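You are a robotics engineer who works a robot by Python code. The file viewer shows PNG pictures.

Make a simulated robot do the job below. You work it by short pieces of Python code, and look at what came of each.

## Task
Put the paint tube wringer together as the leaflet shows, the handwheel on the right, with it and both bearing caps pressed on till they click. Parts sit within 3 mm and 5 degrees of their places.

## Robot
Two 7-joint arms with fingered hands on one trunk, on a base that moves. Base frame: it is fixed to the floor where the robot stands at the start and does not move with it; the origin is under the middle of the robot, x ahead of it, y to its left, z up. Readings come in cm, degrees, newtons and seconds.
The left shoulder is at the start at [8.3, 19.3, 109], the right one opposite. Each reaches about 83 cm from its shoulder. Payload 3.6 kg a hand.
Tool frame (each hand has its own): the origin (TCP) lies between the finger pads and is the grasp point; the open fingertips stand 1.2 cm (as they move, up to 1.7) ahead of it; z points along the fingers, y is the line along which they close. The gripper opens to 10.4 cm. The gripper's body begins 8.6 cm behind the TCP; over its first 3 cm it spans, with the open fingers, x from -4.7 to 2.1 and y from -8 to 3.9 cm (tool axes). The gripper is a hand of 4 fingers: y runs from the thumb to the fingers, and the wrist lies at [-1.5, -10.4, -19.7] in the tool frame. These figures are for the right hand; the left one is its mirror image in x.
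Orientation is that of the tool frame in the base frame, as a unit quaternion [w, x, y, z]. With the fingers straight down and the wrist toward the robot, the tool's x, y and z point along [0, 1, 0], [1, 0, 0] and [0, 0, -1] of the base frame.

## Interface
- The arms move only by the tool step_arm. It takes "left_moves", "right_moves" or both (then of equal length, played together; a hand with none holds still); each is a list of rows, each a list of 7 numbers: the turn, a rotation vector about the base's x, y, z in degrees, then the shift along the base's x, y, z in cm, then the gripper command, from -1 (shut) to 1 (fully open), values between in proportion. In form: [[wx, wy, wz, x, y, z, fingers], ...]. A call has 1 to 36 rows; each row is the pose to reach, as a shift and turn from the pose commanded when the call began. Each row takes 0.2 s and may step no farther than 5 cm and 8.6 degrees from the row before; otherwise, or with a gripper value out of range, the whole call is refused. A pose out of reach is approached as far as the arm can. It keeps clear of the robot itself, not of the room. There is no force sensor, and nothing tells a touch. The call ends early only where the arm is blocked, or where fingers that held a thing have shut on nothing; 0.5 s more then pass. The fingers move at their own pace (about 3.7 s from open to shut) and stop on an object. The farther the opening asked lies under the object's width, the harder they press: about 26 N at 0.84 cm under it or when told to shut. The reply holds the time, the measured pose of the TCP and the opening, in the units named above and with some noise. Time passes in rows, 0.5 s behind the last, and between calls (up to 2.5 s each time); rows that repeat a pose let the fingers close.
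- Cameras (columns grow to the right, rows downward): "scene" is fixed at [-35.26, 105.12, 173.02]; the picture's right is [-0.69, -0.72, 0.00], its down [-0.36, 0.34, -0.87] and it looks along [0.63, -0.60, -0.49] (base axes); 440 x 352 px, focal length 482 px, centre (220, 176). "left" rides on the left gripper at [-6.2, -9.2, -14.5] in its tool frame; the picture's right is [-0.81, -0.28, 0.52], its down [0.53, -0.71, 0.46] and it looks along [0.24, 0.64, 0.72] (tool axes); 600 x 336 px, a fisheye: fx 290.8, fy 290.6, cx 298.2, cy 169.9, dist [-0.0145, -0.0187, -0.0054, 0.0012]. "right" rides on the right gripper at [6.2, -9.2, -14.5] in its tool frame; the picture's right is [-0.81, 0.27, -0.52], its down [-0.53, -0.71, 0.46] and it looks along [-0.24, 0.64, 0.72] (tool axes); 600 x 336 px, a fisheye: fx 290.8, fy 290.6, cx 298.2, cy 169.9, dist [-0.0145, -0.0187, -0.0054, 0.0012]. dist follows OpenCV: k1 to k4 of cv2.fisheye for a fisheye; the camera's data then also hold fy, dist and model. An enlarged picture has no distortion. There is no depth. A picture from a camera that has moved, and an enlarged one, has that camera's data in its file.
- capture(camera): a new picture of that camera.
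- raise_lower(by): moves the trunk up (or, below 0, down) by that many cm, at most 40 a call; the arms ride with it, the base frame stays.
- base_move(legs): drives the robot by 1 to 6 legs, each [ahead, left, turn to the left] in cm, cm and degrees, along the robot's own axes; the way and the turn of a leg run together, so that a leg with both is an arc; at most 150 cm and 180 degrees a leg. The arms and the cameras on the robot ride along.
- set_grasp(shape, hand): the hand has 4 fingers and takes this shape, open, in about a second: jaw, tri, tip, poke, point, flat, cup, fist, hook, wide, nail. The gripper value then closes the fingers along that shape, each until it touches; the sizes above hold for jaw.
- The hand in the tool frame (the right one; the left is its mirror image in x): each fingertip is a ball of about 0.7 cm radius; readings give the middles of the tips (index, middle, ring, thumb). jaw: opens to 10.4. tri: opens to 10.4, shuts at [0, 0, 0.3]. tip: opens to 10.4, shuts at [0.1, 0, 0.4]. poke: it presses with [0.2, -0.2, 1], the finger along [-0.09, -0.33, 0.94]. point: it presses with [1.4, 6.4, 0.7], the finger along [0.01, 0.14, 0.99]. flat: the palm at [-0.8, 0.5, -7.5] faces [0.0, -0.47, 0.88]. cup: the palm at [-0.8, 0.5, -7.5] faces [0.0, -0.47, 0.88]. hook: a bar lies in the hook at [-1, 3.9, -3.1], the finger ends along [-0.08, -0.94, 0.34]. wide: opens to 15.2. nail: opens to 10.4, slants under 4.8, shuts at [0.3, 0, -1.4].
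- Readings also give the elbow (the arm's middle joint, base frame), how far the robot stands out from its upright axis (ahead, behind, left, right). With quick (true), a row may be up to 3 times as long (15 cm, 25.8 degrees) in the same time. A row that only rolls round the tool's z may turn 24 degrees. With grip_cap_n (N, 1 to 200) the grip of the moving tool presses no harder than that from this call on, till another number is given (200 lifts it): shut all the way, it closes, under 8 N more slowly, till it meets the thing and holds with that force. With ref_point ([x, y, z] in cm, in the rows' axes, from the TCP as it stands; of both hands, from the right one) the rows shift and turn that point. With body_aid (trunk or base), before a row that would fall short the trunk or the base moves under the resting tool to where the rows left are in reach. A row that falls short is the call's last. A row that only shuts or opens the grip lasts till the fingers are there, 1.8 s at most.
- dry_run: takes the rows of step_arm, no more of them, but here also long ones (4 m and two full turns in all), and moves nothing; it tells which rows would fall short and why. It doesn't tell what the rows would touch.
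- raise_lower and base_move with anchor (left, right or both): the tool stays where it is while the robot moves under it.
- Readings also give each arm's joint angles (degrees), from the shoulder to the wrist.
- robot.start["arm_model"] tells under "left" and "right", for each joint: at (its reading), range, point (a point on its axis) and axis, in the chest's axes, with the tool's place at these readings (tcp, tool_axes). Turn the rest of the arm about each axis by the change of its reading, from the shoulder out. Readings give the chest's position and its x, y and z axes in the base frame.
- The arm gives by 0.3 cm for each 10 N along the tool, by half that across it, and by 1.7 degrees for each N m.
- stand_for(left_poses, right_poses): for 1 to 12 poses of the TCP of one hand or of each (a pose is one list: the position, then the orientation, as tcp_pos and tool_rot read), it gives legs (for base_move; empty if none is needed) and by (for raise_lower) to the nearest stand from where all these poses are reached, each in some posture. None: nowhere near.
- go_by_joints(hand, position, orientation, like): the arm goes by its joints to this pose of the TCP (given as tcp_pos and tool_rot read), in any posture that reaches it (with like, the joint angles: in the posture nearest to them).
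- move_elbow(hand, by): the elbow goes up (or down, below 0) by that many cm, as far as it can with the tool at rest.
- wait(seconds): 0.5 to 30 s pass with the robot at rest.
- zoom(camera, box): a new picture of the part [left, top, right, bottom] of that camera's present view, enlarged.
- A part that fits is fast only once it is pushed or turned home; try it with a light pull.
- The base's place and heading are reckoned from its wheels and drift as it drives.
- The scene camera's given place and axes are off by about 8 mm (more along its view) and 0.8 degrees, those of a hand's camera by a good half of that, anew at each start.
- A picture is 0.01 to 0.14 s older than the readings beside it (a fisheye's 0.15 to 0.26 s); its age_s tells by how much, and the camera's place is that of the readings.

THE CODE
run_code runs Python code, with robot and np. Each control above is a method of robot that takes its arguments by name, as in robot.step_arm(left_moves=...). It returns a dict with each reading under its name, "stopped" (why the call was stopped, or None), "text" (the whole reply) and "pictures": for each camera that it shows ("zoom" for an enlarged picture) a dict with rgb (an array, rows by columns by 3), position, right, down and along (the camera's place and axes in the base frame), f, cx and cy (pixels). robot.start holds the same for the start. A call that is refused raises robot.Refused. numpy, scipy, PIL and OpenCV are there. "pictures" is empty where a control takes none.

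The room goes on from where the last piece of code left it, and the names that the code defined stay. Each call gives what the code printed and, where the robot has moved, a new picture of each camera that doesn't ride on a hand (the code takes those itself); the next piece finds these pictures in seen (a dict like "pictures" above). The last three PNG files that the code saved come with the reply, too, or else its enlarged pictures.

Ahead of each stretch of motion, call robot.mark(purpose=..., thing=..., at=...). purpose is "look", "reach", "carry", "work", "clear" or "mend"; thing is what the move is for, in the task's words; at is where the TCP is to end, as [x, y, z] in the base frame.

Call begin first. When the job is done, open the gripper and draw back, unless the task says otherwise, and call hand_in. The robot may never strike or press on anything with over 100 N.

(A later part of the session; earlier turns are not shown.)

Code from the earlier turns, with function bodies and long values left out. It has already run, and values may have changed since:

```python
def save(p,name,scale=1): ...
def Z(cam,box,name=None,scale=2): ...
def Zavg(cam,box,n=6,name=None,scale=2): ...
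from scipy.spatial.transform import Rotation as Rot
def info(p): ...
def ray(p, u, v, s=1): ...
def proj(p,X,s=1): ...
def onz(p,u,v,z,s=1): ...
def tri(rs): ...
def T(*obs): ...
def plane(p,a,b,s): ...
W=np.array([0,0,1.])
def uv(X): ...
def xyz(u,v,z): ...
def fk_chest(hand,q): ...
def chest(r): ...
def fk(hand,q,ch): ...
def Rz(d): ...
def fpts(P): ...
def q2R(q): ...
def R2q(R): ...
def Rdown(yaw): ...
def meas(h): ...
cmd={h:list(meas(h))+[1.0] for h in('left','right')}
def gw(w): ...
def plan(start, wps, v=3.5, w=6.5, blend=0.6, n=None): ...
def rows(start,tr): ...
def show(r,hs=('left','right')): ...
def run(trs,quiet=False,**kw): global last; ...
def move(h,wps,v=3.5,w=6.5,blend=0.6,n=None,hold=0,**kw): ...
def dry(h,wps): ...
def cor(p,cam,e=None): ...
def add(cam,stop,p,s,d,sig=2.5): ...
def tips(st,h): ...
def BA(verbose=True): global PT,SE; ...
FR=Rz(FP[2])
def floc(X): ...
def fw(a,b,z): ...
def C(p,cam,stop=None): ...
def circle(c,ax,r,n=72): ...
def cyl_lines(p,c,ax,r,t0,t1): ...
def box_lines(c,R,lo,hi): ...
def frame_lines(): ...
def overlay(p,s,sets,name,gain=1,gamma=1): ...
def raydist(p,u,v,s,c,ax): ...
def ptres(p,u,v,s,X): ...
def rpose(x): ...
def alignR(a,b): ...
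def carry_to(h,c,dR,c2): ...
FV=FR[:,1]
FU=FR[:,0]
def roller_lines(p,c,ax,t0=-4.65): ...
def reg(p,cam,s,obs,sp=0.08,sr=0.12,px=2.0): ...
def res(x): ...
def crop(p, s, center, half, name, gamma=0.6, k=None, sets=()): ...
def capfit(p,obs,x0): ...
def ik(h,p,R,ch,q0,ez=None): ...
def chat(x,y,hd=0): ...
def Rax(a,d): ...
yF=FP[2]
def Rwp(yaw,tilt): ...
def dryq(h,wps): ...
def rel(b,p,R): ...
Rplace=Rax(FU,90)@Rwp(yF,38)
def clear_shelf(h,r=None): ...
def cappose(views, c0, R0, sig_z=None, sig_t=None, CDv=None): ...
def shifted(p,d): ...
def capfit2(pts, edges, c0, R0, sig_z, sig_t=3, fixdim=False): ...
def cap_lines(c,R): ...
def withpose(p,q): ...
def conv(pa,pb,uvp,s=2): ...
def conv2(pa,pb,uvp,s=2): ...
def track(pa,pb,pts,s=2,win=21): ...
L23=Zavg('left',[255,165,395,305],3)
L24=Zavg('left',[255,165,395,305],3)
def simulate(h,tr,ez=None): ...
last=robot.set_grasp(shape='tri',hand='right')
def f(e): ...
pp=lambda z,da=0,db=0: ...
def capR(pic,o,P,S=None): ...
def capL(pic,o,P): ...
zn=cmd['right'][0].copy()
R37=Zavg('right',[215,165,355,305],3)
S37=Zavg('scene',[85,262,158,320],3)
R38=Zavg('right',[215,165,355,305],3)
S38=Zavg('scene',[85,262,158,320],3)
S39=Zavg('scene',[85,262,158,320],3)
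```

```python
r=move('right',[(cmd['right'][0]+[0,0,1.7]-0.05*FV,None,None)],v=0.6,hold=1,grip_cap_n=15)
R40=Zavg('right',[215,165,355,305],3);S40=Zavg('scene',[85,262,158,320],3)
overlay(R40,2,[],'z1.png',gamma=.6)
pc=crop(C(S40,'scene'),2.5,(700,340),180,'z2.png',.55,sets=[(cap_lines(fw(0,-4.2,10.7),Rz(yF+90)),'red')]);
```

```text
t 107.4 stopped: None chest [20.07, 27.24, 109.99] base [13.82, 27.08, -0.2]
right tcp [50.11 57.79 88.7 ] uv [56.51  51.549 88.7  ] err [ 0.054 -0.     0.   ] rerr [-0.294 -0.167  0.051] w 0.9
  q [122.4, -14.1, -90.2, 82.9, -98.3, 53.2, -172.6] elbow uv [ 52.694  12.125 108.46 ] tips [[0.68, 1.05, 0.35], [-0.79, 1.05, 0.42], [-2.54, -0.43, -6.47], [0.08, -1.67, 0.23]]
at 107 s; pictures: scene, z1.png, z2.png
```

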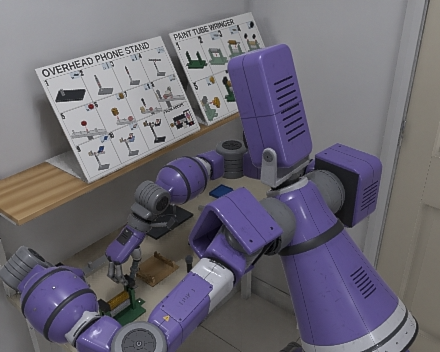

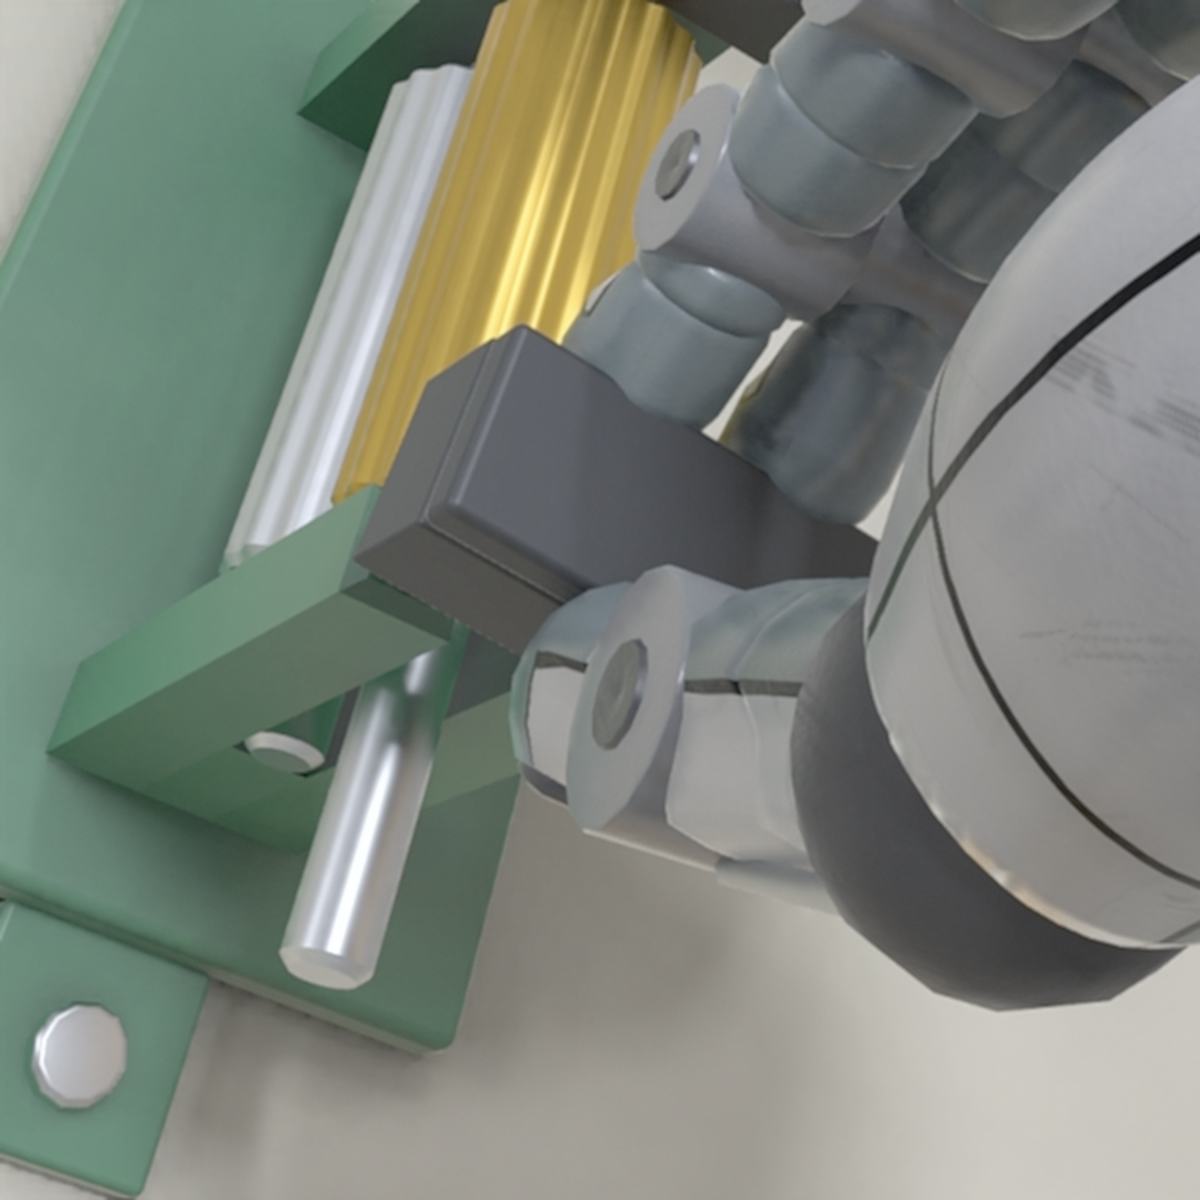

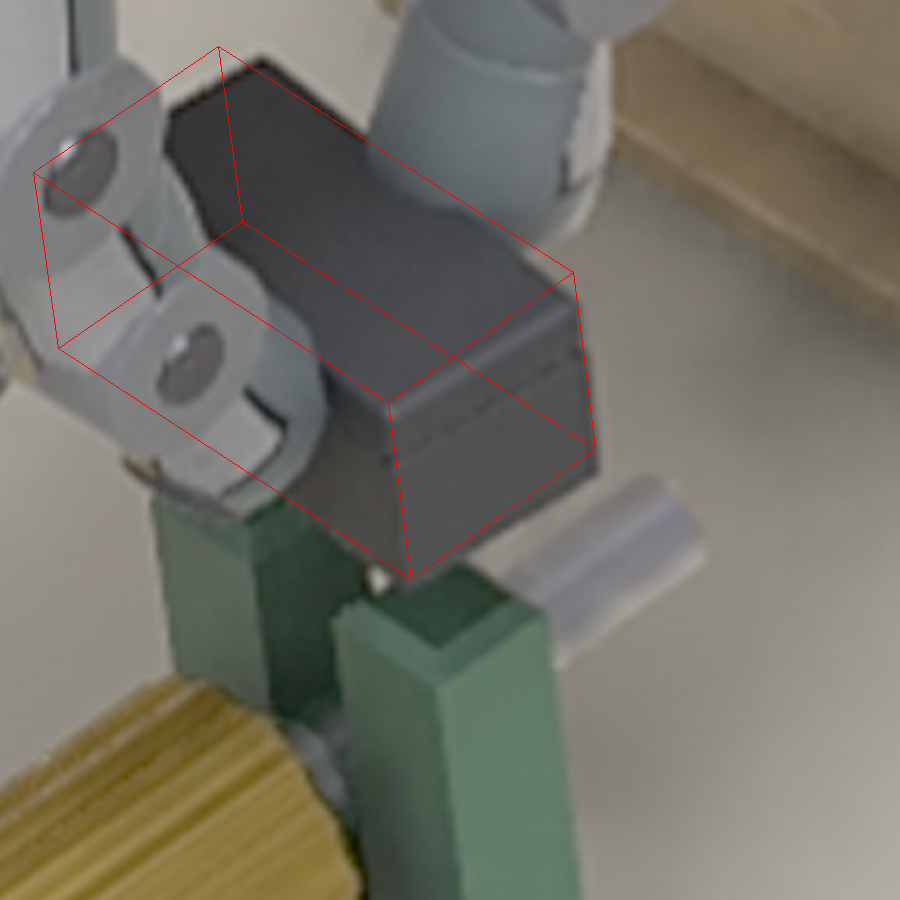

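```python
ch=chest(last)
for d in([3.5,2,0],[4,1,0],[4.5,2,0]):
    chs=(ch[0]+d,ch[1])
    q,e,pts_=ik('right',fw(0,-4.2,8.3),Rz(5)@cmd['right'][1],chs,np.array(last['right_joint angles']),108);print(d,q.round(0),round(e,2),uv(pts_[3]).round(1))
    q,e,pts_=ik('right',fw(0,-10,6),Rax(FV,25)@Rplace,chs,np.array([123,4,-110,110,-144,44,-22.]),108);print('   ',q.round(0),round(e,2),uv(pts_[3]).round(1))
last=robot.base_move(legs=[[4.3,1.5,0]],anchor='right')
show(last)
for h in cmd: cmd[h]=list(meas(h))+[cmd[h][2]]
R41=Zavg('right',[215,165,355,305],3);S41=Zavg('scene',[85,262,158,320],3)
overlay(R41,2,[],'z1.png',gamma=.6)
pc=crop(C(S41,'scene'),2.5,(700,340),180,'z2.png',.55);
```

```text
[3.5, 2, 0] [ 122.  -11.  -94.   92. -100.   50. -171.] 0.0 [ 57.1  12.  108. ]
    [ 123.    6. -111.  119. -146.   46.  -19.] 0.0 [ 57.2   2.5 108. ]
[4, 1, 0] [ 122.  -13.  -94.   91. -100.   50. -170.] 0.0 [ 57.3  12.  108. ]
    [ 123.    4. -111.  119. -146.   47.  -18.] 0.0 [ 57.7   2.6 108. ]
[4.5, 2, 0] [ 122.  -11.  -94.   94. -102.   50. -168.] 0.0 [ 58.1  12.  108. ]
    [ 124.    6. -111.  121. -147.   48.  -17.] 0.0 [ 58.2   2.7 108. ]
t 109.1 stopped: None chest [24.38, 28.61, 110.05] base [17.87, 28.6, -0.2]
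left tcp [51.06 75.39 91.89] uv [59.507 68.918 91.89 ] err [ 4.369  1.438 -0.11 ] rerr [0.111 0.03  0.018] w 3.06
  q [-28.3, 70.8, 76.1, 100.6, 117.2, -89.1, -64.1] elbow uv [ 28.749  75.532 104.75 ] tips [[-0.84, 2.11, 0.46], [0.88, 2.16, 0.4], [2.54, -0.68, -5.63], [0.01, -2.22, 0.28]]
right tcp [50.17 57.82 88.79] uv [56.573 51.572 88.79 ] err [0.114 0.03  0.09 ] rerr [-0.294 -0.167  0.051] w 0.9
  q [123.8, -12.1, -91.4, 94.3, -104.0, 53.6, -161.0] elbow uv [ 57.569  12.136 109.23 ] tips [[0.68, 1.05, 0.35], [-0.79, 1.05, 0.42], [-2.54, -0.43, -6.47], [0.08, -1.67, 0.23]]
at 109 s; pictures: scene, z1.png, z2.png
```

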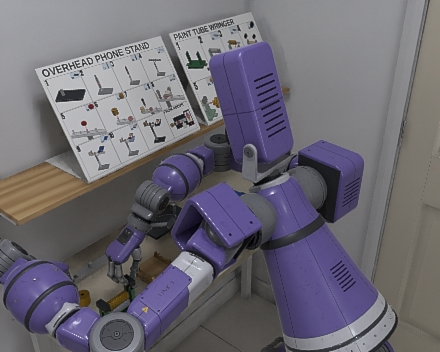

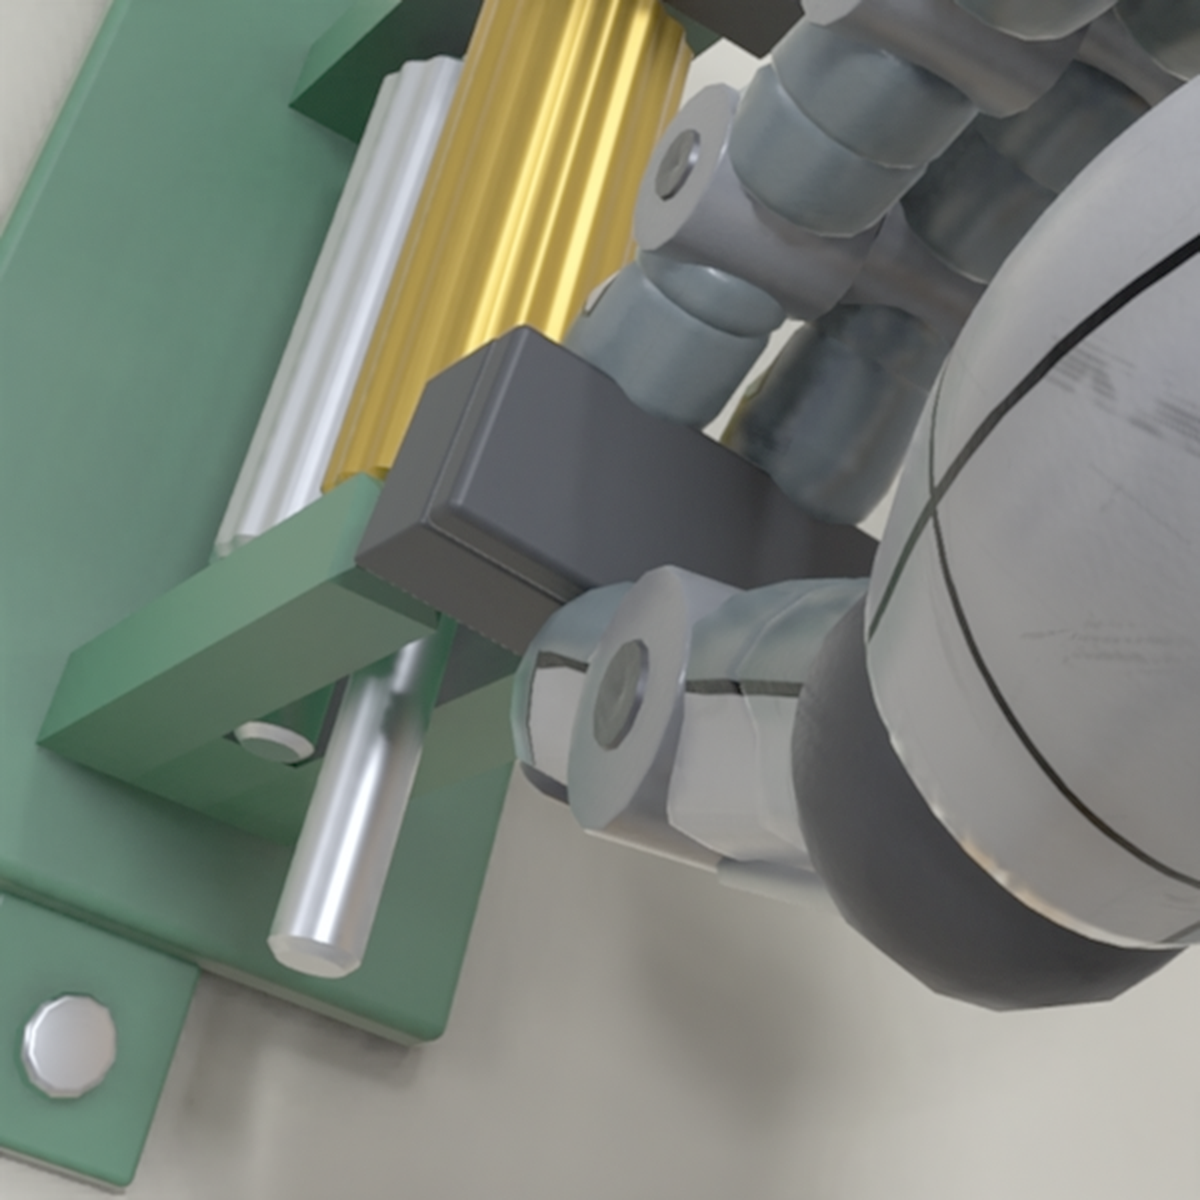

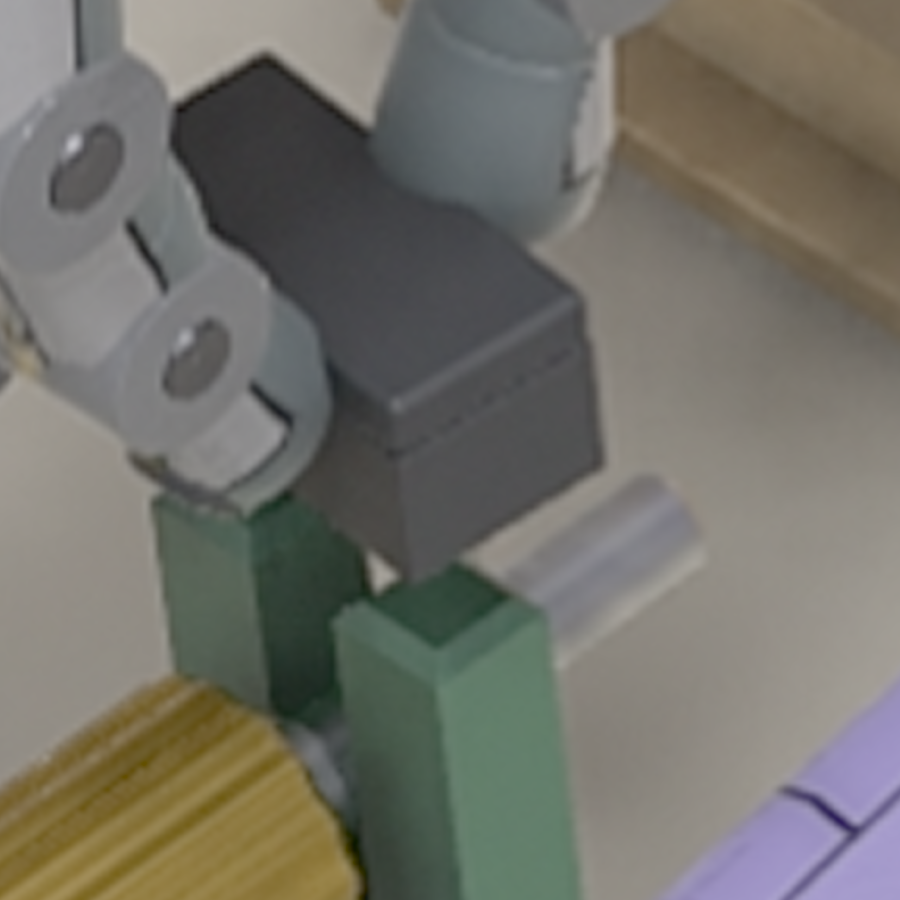

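```python
p=reg(R40,'right',2,{'R_foot_fo':(46,750),'R_foot_fi':(80,664),'L_foot_fi':(298,112),'R_slot_fo':(231,746),'R_slot_bo':(303,777),'scR':(82,1054),'R_front_top_fo':(338,591),'R_front_top_bo':(446,642),'R_front_top_fi':(371,484)},sp=0.2,sr=0.25)
pc=crop(C(S40,'scene'),2.5,(700,340),180,None)
hp={(1,1,'S'):(496,338),(-1,1,'S'):(426,521),(1,1,'B'):(427,382),(-1,1,'B'):(353,558),(1,1,'T'):(525,321)}
pts=[(p,2,k,v,2) for k,v in hp.items()]+[(pc,1,(1,1,'B'),(404,590),4),(pc,1,(-1,1,'B'),(599,471),4),(pc,1,(-1,1,'T'),(575,296),4),(pc,1,(1,1,'T'),(388,411),5),(pc,1,(-1,-1,'T'),(262,55),4)]
edges=[(p,2,(-1,1,'B'),(-1,-1,'B'),(510,652),2),(p,2,(1,1,'T'),(1,-1,'T'),(875,538),2)]
cc,Rc,dm=capfit2(pts,edges,fw(0,-4.2,10.6),Rz(yF+90),0.3,5,True)
print(floc(cc),Rot.from_matrix(Rc@Rz(yF+90).T).as_rotvec(degrees=True)@FR,'bottom',floc(cc+Rc@[0,0,-dm[2]]))
cb=cc+Rc@[0,0,-dm[2]]-0.05*FV;dR=Rz(yF+90)@Rc.T
wp=[carry_to('right',cb,dR,fw(0,-4.2,8.1))]
tx=dryq('right',wp+[carry_to('right',cb,dR,fw(0,-4.2,6.8))]);print(tx)
if 'every' in tx:
    r=move('right',wp,v=0.5,w=2.5,hold=1)
    R42=Zavg('right',[215,165,355,305],3);S42=Zavg('scene',[85,262,158,320],3)
    overlay(R42,2,[],'z1.png',gamma=.6)
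    pc=crop(C(S42,'scene'),2.5,(700,370),180,'z2.png',.55,sets=[(cap_lines(fw(0,-4.2,9.7),Rz(yF+90)),'red')]);
```

```text
reg [-0.178 -0.042  0.063 -0.037  0.124 -0.019] px rms 1.2982677439663124
cap [-0.039 -0.105  0.011 -0.08  -0.052 -4.56   0.831  1.831  1.596  0.47 ] 
sd  [0.01  0.011 0.015 0.515 0.39  0.274 0.003 0.004 0.007 0.016] 
res [ 0.1 -1.1 -1.7  0.   0.4 -0.4  0.1  1.2  0.9  0.6  0.7  0.4  0.9 -0.4 -0.2  0.1 -0.7  0.5 -1.1 -0.5  1.  -0.7  0.  -0.  -0.  -0.3 -0.3  0.2 -0.6]
[-0.051 -4.3   10.611] [-0.086 -0.042 -4.56 ] bottom [-0.05  -4.303  9.015]
every row is in reach
t 110.3 stopped: None chest [24.4, 28.61, 110.05] base [17.88, 28.6, -0.2]
right tcp [50.11 57.94 87.8 ] uv [56.528 51.698 87.8  ] err [-0.072 -0.046 -0.075] rerr [-0.189 -0.189 -0.203] w 0.9
  q [122.2, -12.3, -91.7, 92.2, -101.1, 52.4, -168.5] elbow uv [ 57.777  12.364 108.2  ] tips [[0.68, 1.05, 0.35], [-0.79, 1.05, 0.42], [-2.54, -0.43, -6.47], [0.08, -1.67, 0.23]]
at 110 s; pictures: scene, z1.png, z2.png
```

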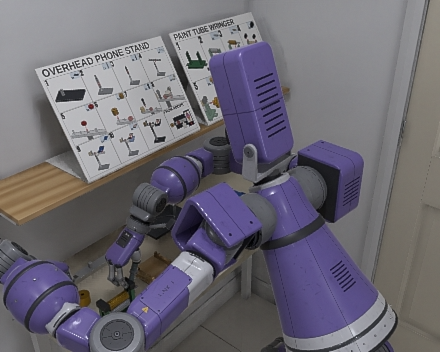

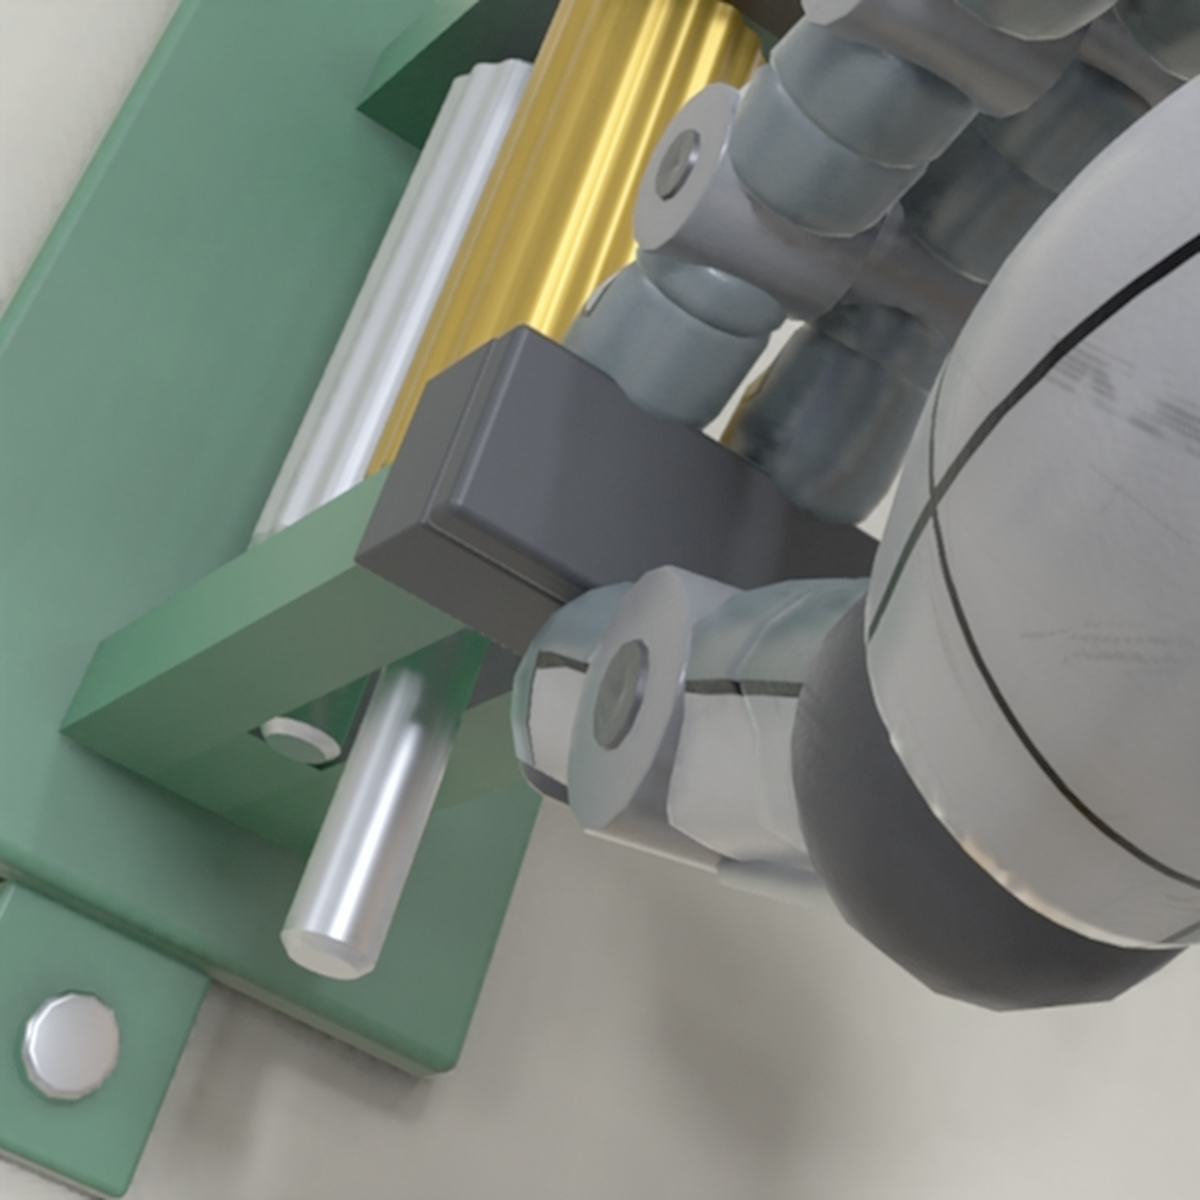

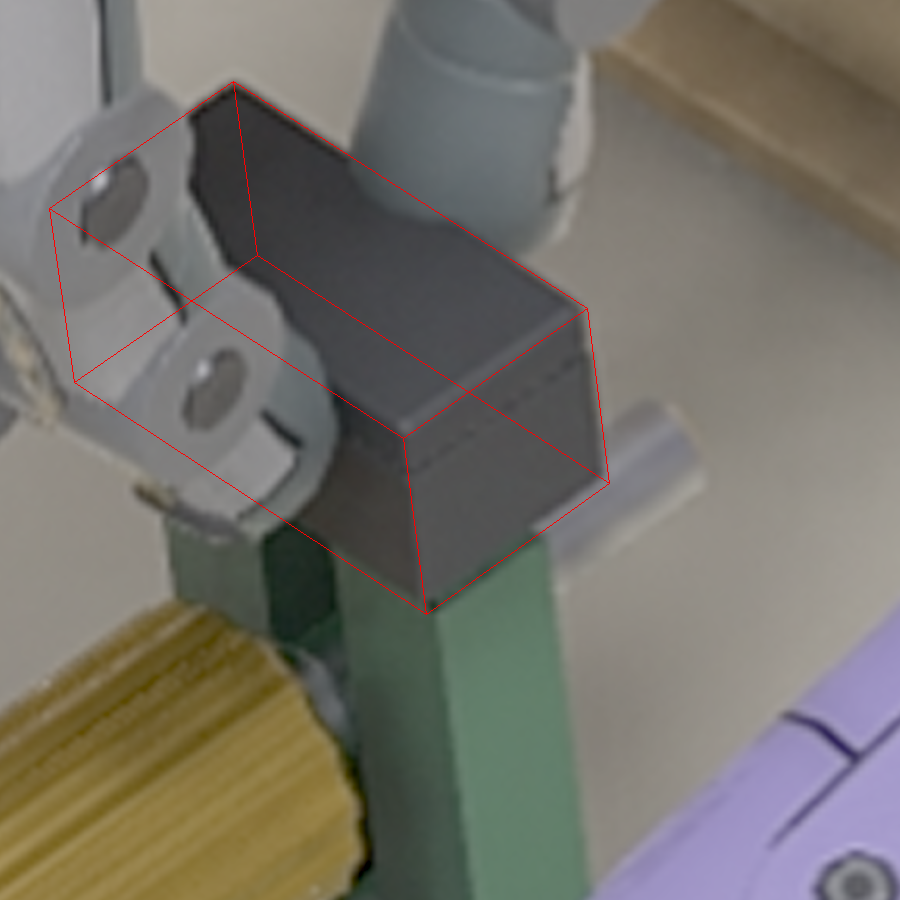

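```python
r=move('right',[(cmd['right'][0]+[0,0,-1.25]-0.03*FU,None,None)],v=0.4)
assert abs(r['right_tcp_pos'][2]-cmd['right'][0][2])<0.25
DRt=0.17*FU-0.03*FV+[0,0,0.06]
Rq=Rwp(88,0)
p0=cmd['right'][0];R0_=cmd['right'][1]
tr=[(p0,R0_,gw(2.3))]
tr+=plan(tr[-1],[(p0+[0,0,1.6],None,None),(pp(10.1,0,-0.1),Rq,None),(pp(9.8,0,-0.1),Rq,None)],v=1.0,w=5,blend=0.3)
r=run({'right':tr})
print(floc(tips(last,'right')))
S43=Zavg('scene',[85,262,158,320],4)
crop(C(S43,'scene'),2.5,(720,430),130,'z1.png',.55,sets=[(cap_lines(fw(0,-4.2,8.36),Rz(yF+90)),'red')]);
r=move('right',[(pp(9.4,0,-0.1),None,None),(pp(7.65,0.05,-0.2),None,None)],v=0.35,blend=0.2,hold=3)
print(floc(tips(last,'right')))
S44=Zavg('scene',[85,262,158,320],4);R44=Zavg('right',[215,155,355,295],3)
crop(C(S44,'scene'),2.5,(720,430),130,'z2.png',.55,sets=[(cap_lines(fw(0,-4.2,8.36),Rz(yF+90)),'red')]);overlay(R44,2,[],'z3.png',gamma=.6)
```

```text
t 111.8 stopped: None chest [24.4, 28.61, 110.05] base [17.88, 28.6, -0.2]
right tcp [49.91 57.77 86.6 ] uv [56.309 51.552 86.6  ] err [-0.243 -0.212 -0.025] rerr [-0.189 -0.189 -0.203] w 0.9
  q [121.0, -12.3, -93.1, 92.3, -102.6, 51.4, -168.1] elbow uv [ 57.664  12.347 107.54 ] tips [[0.68, 1.05, 0.35], [-0.79, 1.05, 0.42], [-2.54, -0.43, -6.47], [0.08, -1.67, 0.23]]
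t 114.7 stopped: None chest [24.4, 28.61, 110.05] base [17.88, 28.6, -0.2]
right tcp [50.08 55.67 87.84] uv [56.233 49.447 87.84 ] err [-0.096 -0.033 -0.09 ] rerr [ 0.113 -0.117 -0.177] w 2.12
  q [122.5, -8.2, -91.9, 98.4, -105.0, 53.5, -156.5] elbow uv [ 58.097   9.859 108.36 ] tips [[0.89, 1.8, 0.36], [-0.83, 1.9, 0.39], [-2.58, -0.76, -5.55], [0.02, -1.97, 0.29]]
[[-0.817 -4.315  9.412]
 [ 0.898 -4.479  9.386]
 [ 2.206 -7.386 15.323]
 [-0.535 -8.174  9.476]]
t 117.5 stopped: None chest [24.25, 28.51, 109.96] base [17.88, 28.6, -0.2]
right tcp [49.94 55.74 87.27] uv [56.102 49.533 87.27 ] err [-0.297  0.13   1.49 ] rerr [ 1.949  0.081 -0.062] w 2.21
  q [121.1, -7.4, -92.6, 99.0, -107.1, 51.5, -156.1] elbow uv [ 58.219   9.271 107.7  ] tips [[0.93, 1.68, 0.39], [-0.91, 1.82, 0.28], [-2.58, -0.76, -5.55], [0.02, -1.97, 0.29]]
[[-1.009 -4.331  8.87 ]
 [ 0.83  -4.475  8.98 ]
 [ 2.076 -7.474 14.714]
 [-0.662 -8.078  8.843]]
at 117 s; pictures: scene, z1.png, z2.png, z3.png
```

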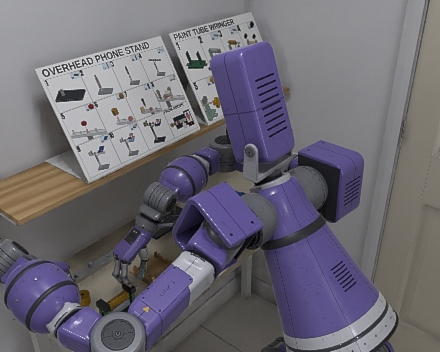

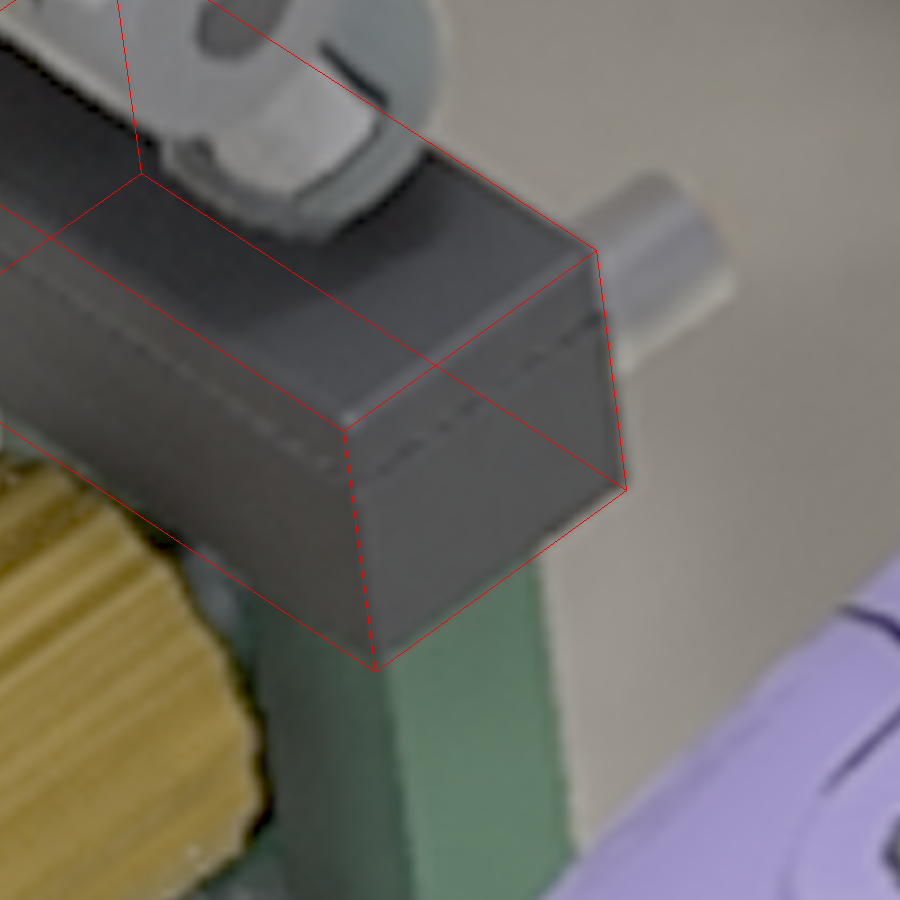

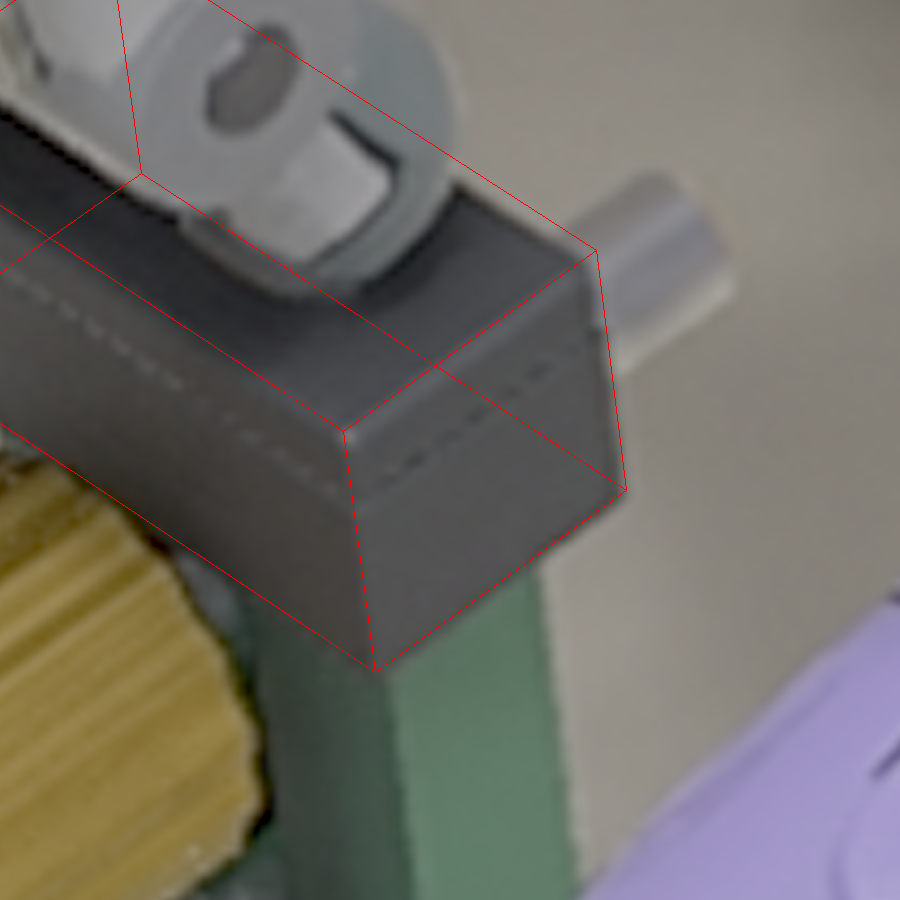

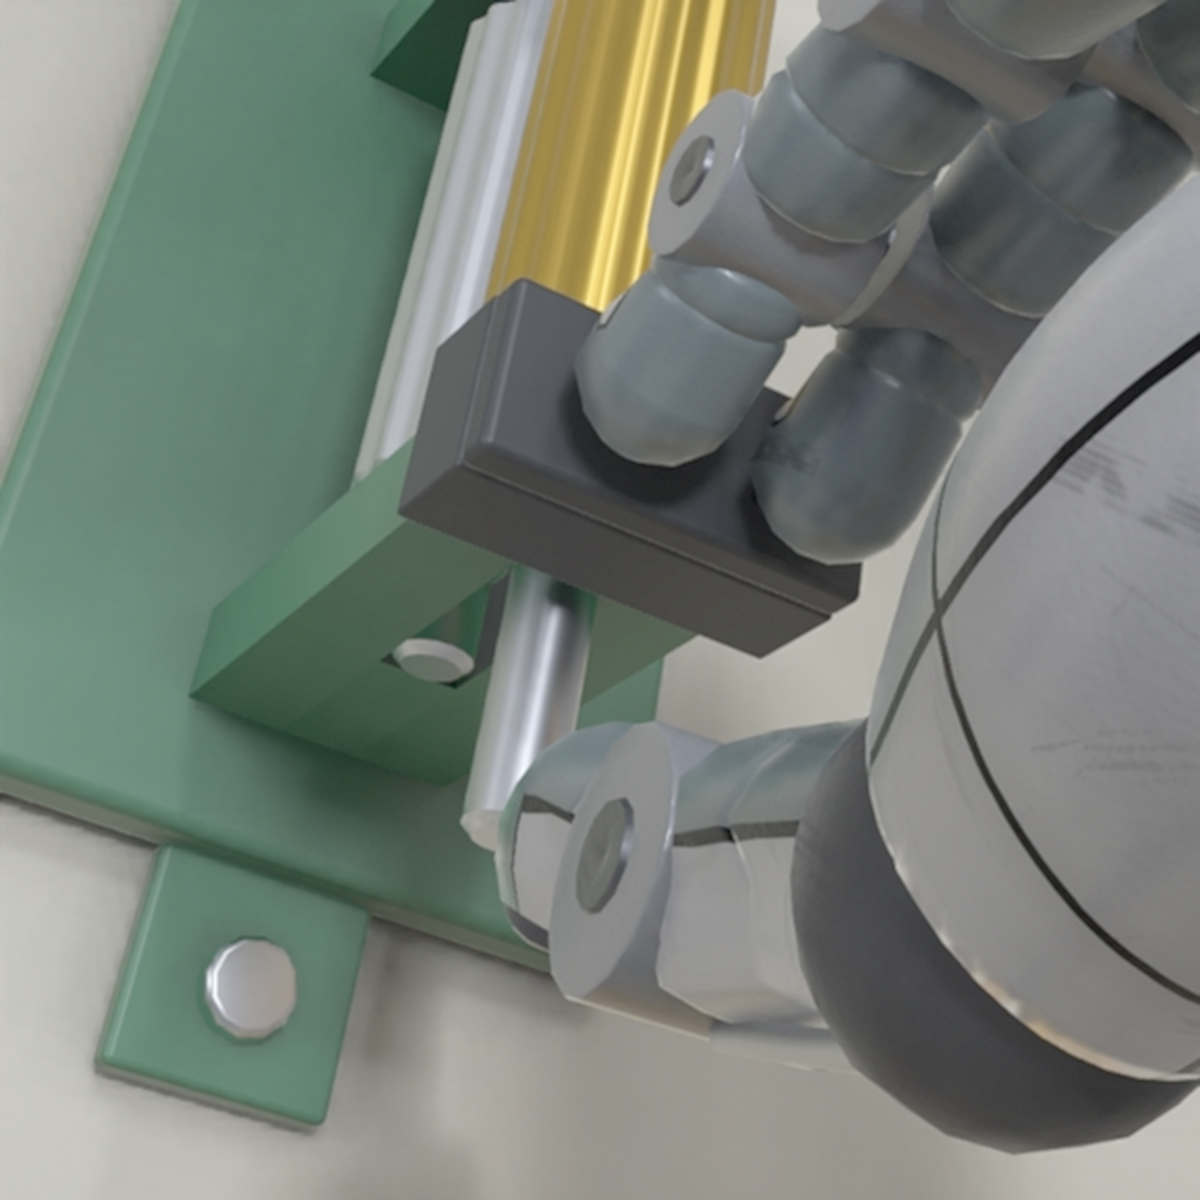

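```python
Rg=Rwp(93.5,2)
wp=[(pp(9.9,0,-0.1),None,None),(fw(0,-4.2,9.9)+DRt,Rg,None),(fw(-0.05,-4.2,8.25)+DRt,None,None)]
tx=dryq('right',wp);print(tx);assert 'every' in tx
r=run({'right':plan(cmd['right'],wp,v=1.0,w=4,blend=0.25)})
S45=Zavg('scene',[85,262,158,320],4)
r=run({'right':[(cmd['right'][0],cmd['right'][1],-1)]*2},grip_cap_n=14)
S46=Zavg('scene',[85,262,158,320],4);z32=last['right_tcp_pos'][2]
r=move('right',[(cmd['right'][0]+[0,0,0.3],None,None)],v=0.3,hold=1)
S47=Zavg('scene',[85,262,158,320],4);print('rise',last['right_tcp_pos'][2]-z32)
for i,S_ in enumerate((S45,S46,S47)):
    print(track(S44,S_,[(699,490),(768,440)],2.5,11))
    crop(C(S_,'scene'),2.5,(720,430),130,f'z{i+1}.png',.55,sets=[(cap_lines(fw(0,-4.2,8.36),Rz(yF+90)),'red')])
```

```text
every row is in reach
t 119.7 stopped: None chest [24.39, 28.7, 110.18] base [17.88, 28.6, -0.2]
right tcp [50.09 57.55 86.39] uv [56.462 51.313 86.39 ] err [-0.091 -0.146  0.01 ] rerr [ 0.177 -0.174 -0.172] w 2.27
  q [120.7, -11.7, -93.2, 93.0, -103.5, 51.4, -165.2] elbow uv [ 57.781  11.88  107.5  ] tips [[0.91, 1.93, 0.37], [-0.94, 1.85, 0.42], [-2.58, -0.76, -5.55], [0.02, -1.97, 0.29]]
t 121.1 stopped: None chest [24.39, 28.71, 110.18] base [17.88, 28.6, -0.2]
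right tcp [50.05 57.58 86.35] uv [56.426 51.347 86.35 ] err [-0.131 -0.116 -0.03 ] rerr [ 0.288 -0.056 -0.169] w 1.28
  q [120.7, -11.7, -93.3, 93.0, -103.6, 51.4, -165.2] elbow uv [ 57.781  11.88  107.5  ] tips [[1.0, 1.35, 0.42], [-0.92, 1.39, 0.39], [-2.44, -0.6, -6.14], [0.03, -1.27, 0.31]]
t 122.0 stopped: None chest [24.41, 28.72, 110.18] base [17.88, 28.6, -0.2]
right tcp [50.05 57.59 86.42] uv [56.427 51.357 86.42 ] err [-0.131 -0.106 -0.26 ] rerr [ 0.291 -0.17  -0.17 ] w 1.27
  q [120.8, -11.8, -93.2, 93.0, -103.5, 51.5, -165.1] elbow uv [ 57.781  11.88  107.5  ] tips [[1.0, 1.35, 0.42], [-0.92, 1.39, 0.39], [-2.48, -0.54, -6.54], [0.03, -1.27, 0.31]]
rise 0.07000000000000739
[[699.159 489.798]
 [768.377 441.432]]
[[699.234 489.809]
 [768.209 441.154]]
[[699.137 489.754]
 [768.104 441.104]]
at 122 s; pictures: scene, z1.png, z2.png, z3.png
```

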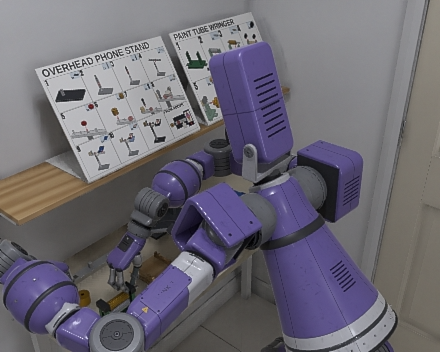

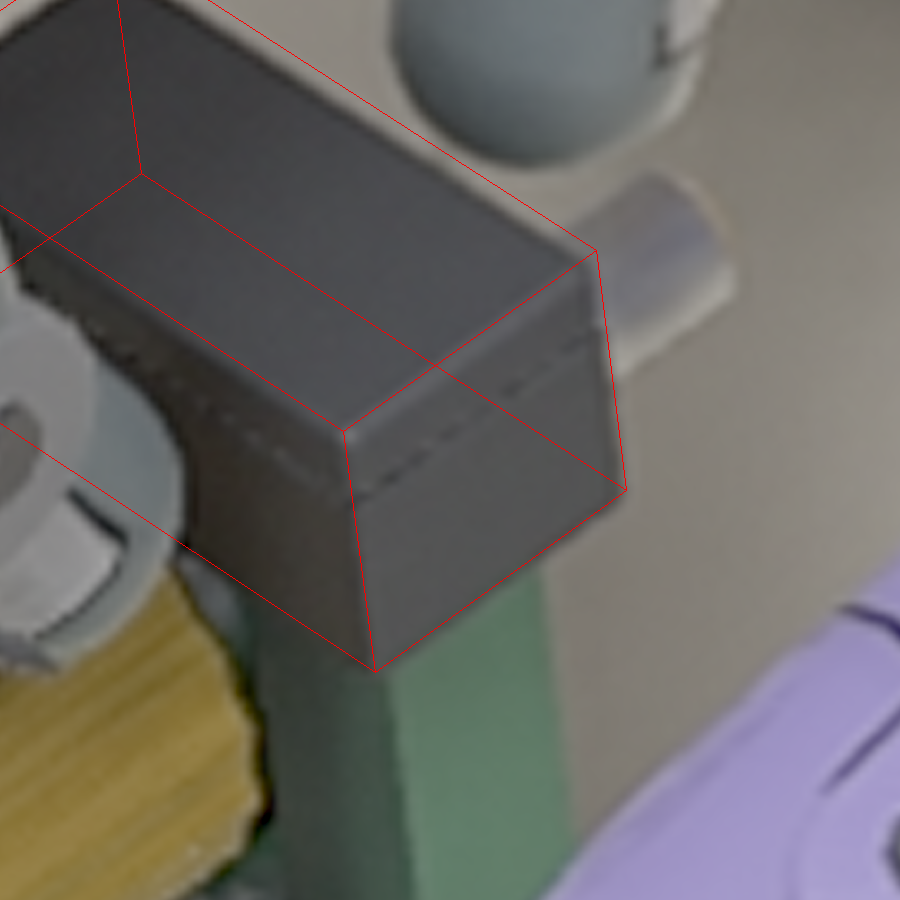

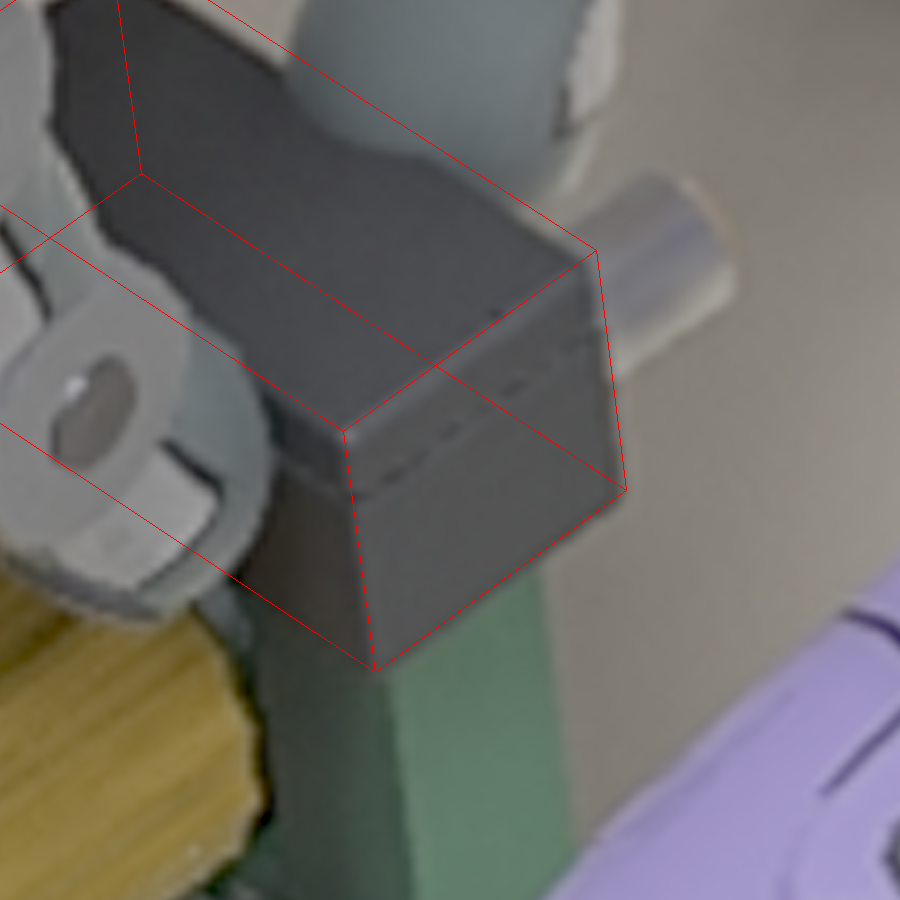

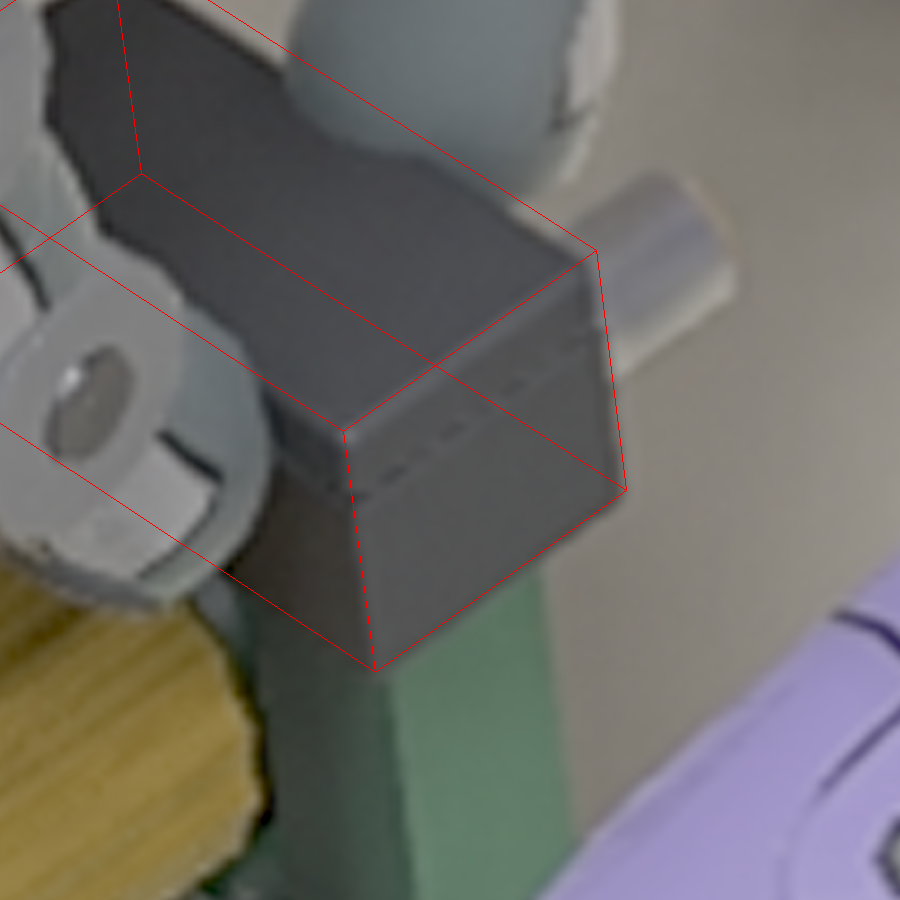

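```python
TW=34
whc=np.array([84.7,-26.7,80.3])
p0=cmd['right'][0]
wp=[(p0+[0,0,3],None,None),(fw(4,-17,12.5),Rwp(68,10),None),(xyz(65,18,90),Rwp(28,15),gw(5)),(xyz(67,-6,88),Rwp(3,24),gw(6)),(xyz(72,-26,85.3),Rwp(5,TW),None),(xyz(75,-31.5,84.6),None,None)]
tx=dryq('right',wp+[(whc+[0,0,3],None,None),(whc,None,None)]);print(tx);assert 'every' in tx
robot.mark(purpose='clear',thing='bearing cap',at=[float(a) for a in p0+[0,0,3]])
tr=[(p0+[0,0,-0.25],cmd['right'][1],gw(3.0))]
tr+=plan(tr[0],wp[:1],v=2)
run({'right':tr})
robot.mark(purpose='reach',thing='handwheel',at=[float(a) for a in whc])
tr=plan(cmd['right'],wp[1:],v=3.8,w=7.2,blend=0.6);print(len(tr))
run({'right':tr+[tr[-1]]});print(clear_shelf('right'))
R48=robot.capture(camera='right')['pictures']['right'];overlay(R48,2,[],'r.png',gamma=.7)
R48z=Zavg('right',[200,110,340,250],4)
def wheel_lines(p,c,ax): return cyl_lines(p,c,ax,2.25,-.55,.55)+cyl_lines(p,c,ax,1.07,.55,2.25)
p=C(R48z,'right');overlay(p,2,[(wheel_lines(p,whc,-W),'red')],'z1.png',gamma=.7)
S48=Zavg('scene',[85,262,158,320],4);overlay(S48,2.5,[],'z2.png',gamma=.7)
```

```text
every row is in reach
t 123.5 stopped: None chest [24.4, 28.7, 110.18] base [17.88, 28.6, -0.2]
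right tcp [50.02 57.53 89.51] uv [56.39  51.301 89.51 ] err [-0.161 -0.166 -0.17 ] rerr [ 0.406 -0.167 -0.168] w 2.95
  q [123.7, -11.8, -89.8, 93.2, -100.2, 54.1, -165.6] elbow uv [ 57.676  11.761 109.24 ] tips [[0.89, 2.19, 0.4], [-0.95, 2.24, 0.3], [-2.54, -0.68, -5.59], [0.03, -2.18, 0.24]]
26
t 129.2 stopped: None chest [24.34, 28.59, 110.26] base [17.88, 28.6, -0.2]
right tcp [ 78.04 -22.57  84.53] uv [ 74.874 -31.521  84.53 ] err [-0.123 -0.035 -0.07 ] rerr [ 0.085 -0.101  0.204] w 5.91
  q [129.3, 69.9, -111.9, 87.4, -135.2, 48.4, -155.2] elbow uv [ 37.196 -23.47  109.38 ] tips [[0.91, 3.59, 0.37], [-0.85, 3.7, 0.41], [-2.54, -0.68, -5.59], [-0.06, -3.84, 0.27]]
[ 4.2  5.9  8.4 12.1 18.1 24.7]
at 129 s; pictures: scene, r.png, z1.png, z2.png
```

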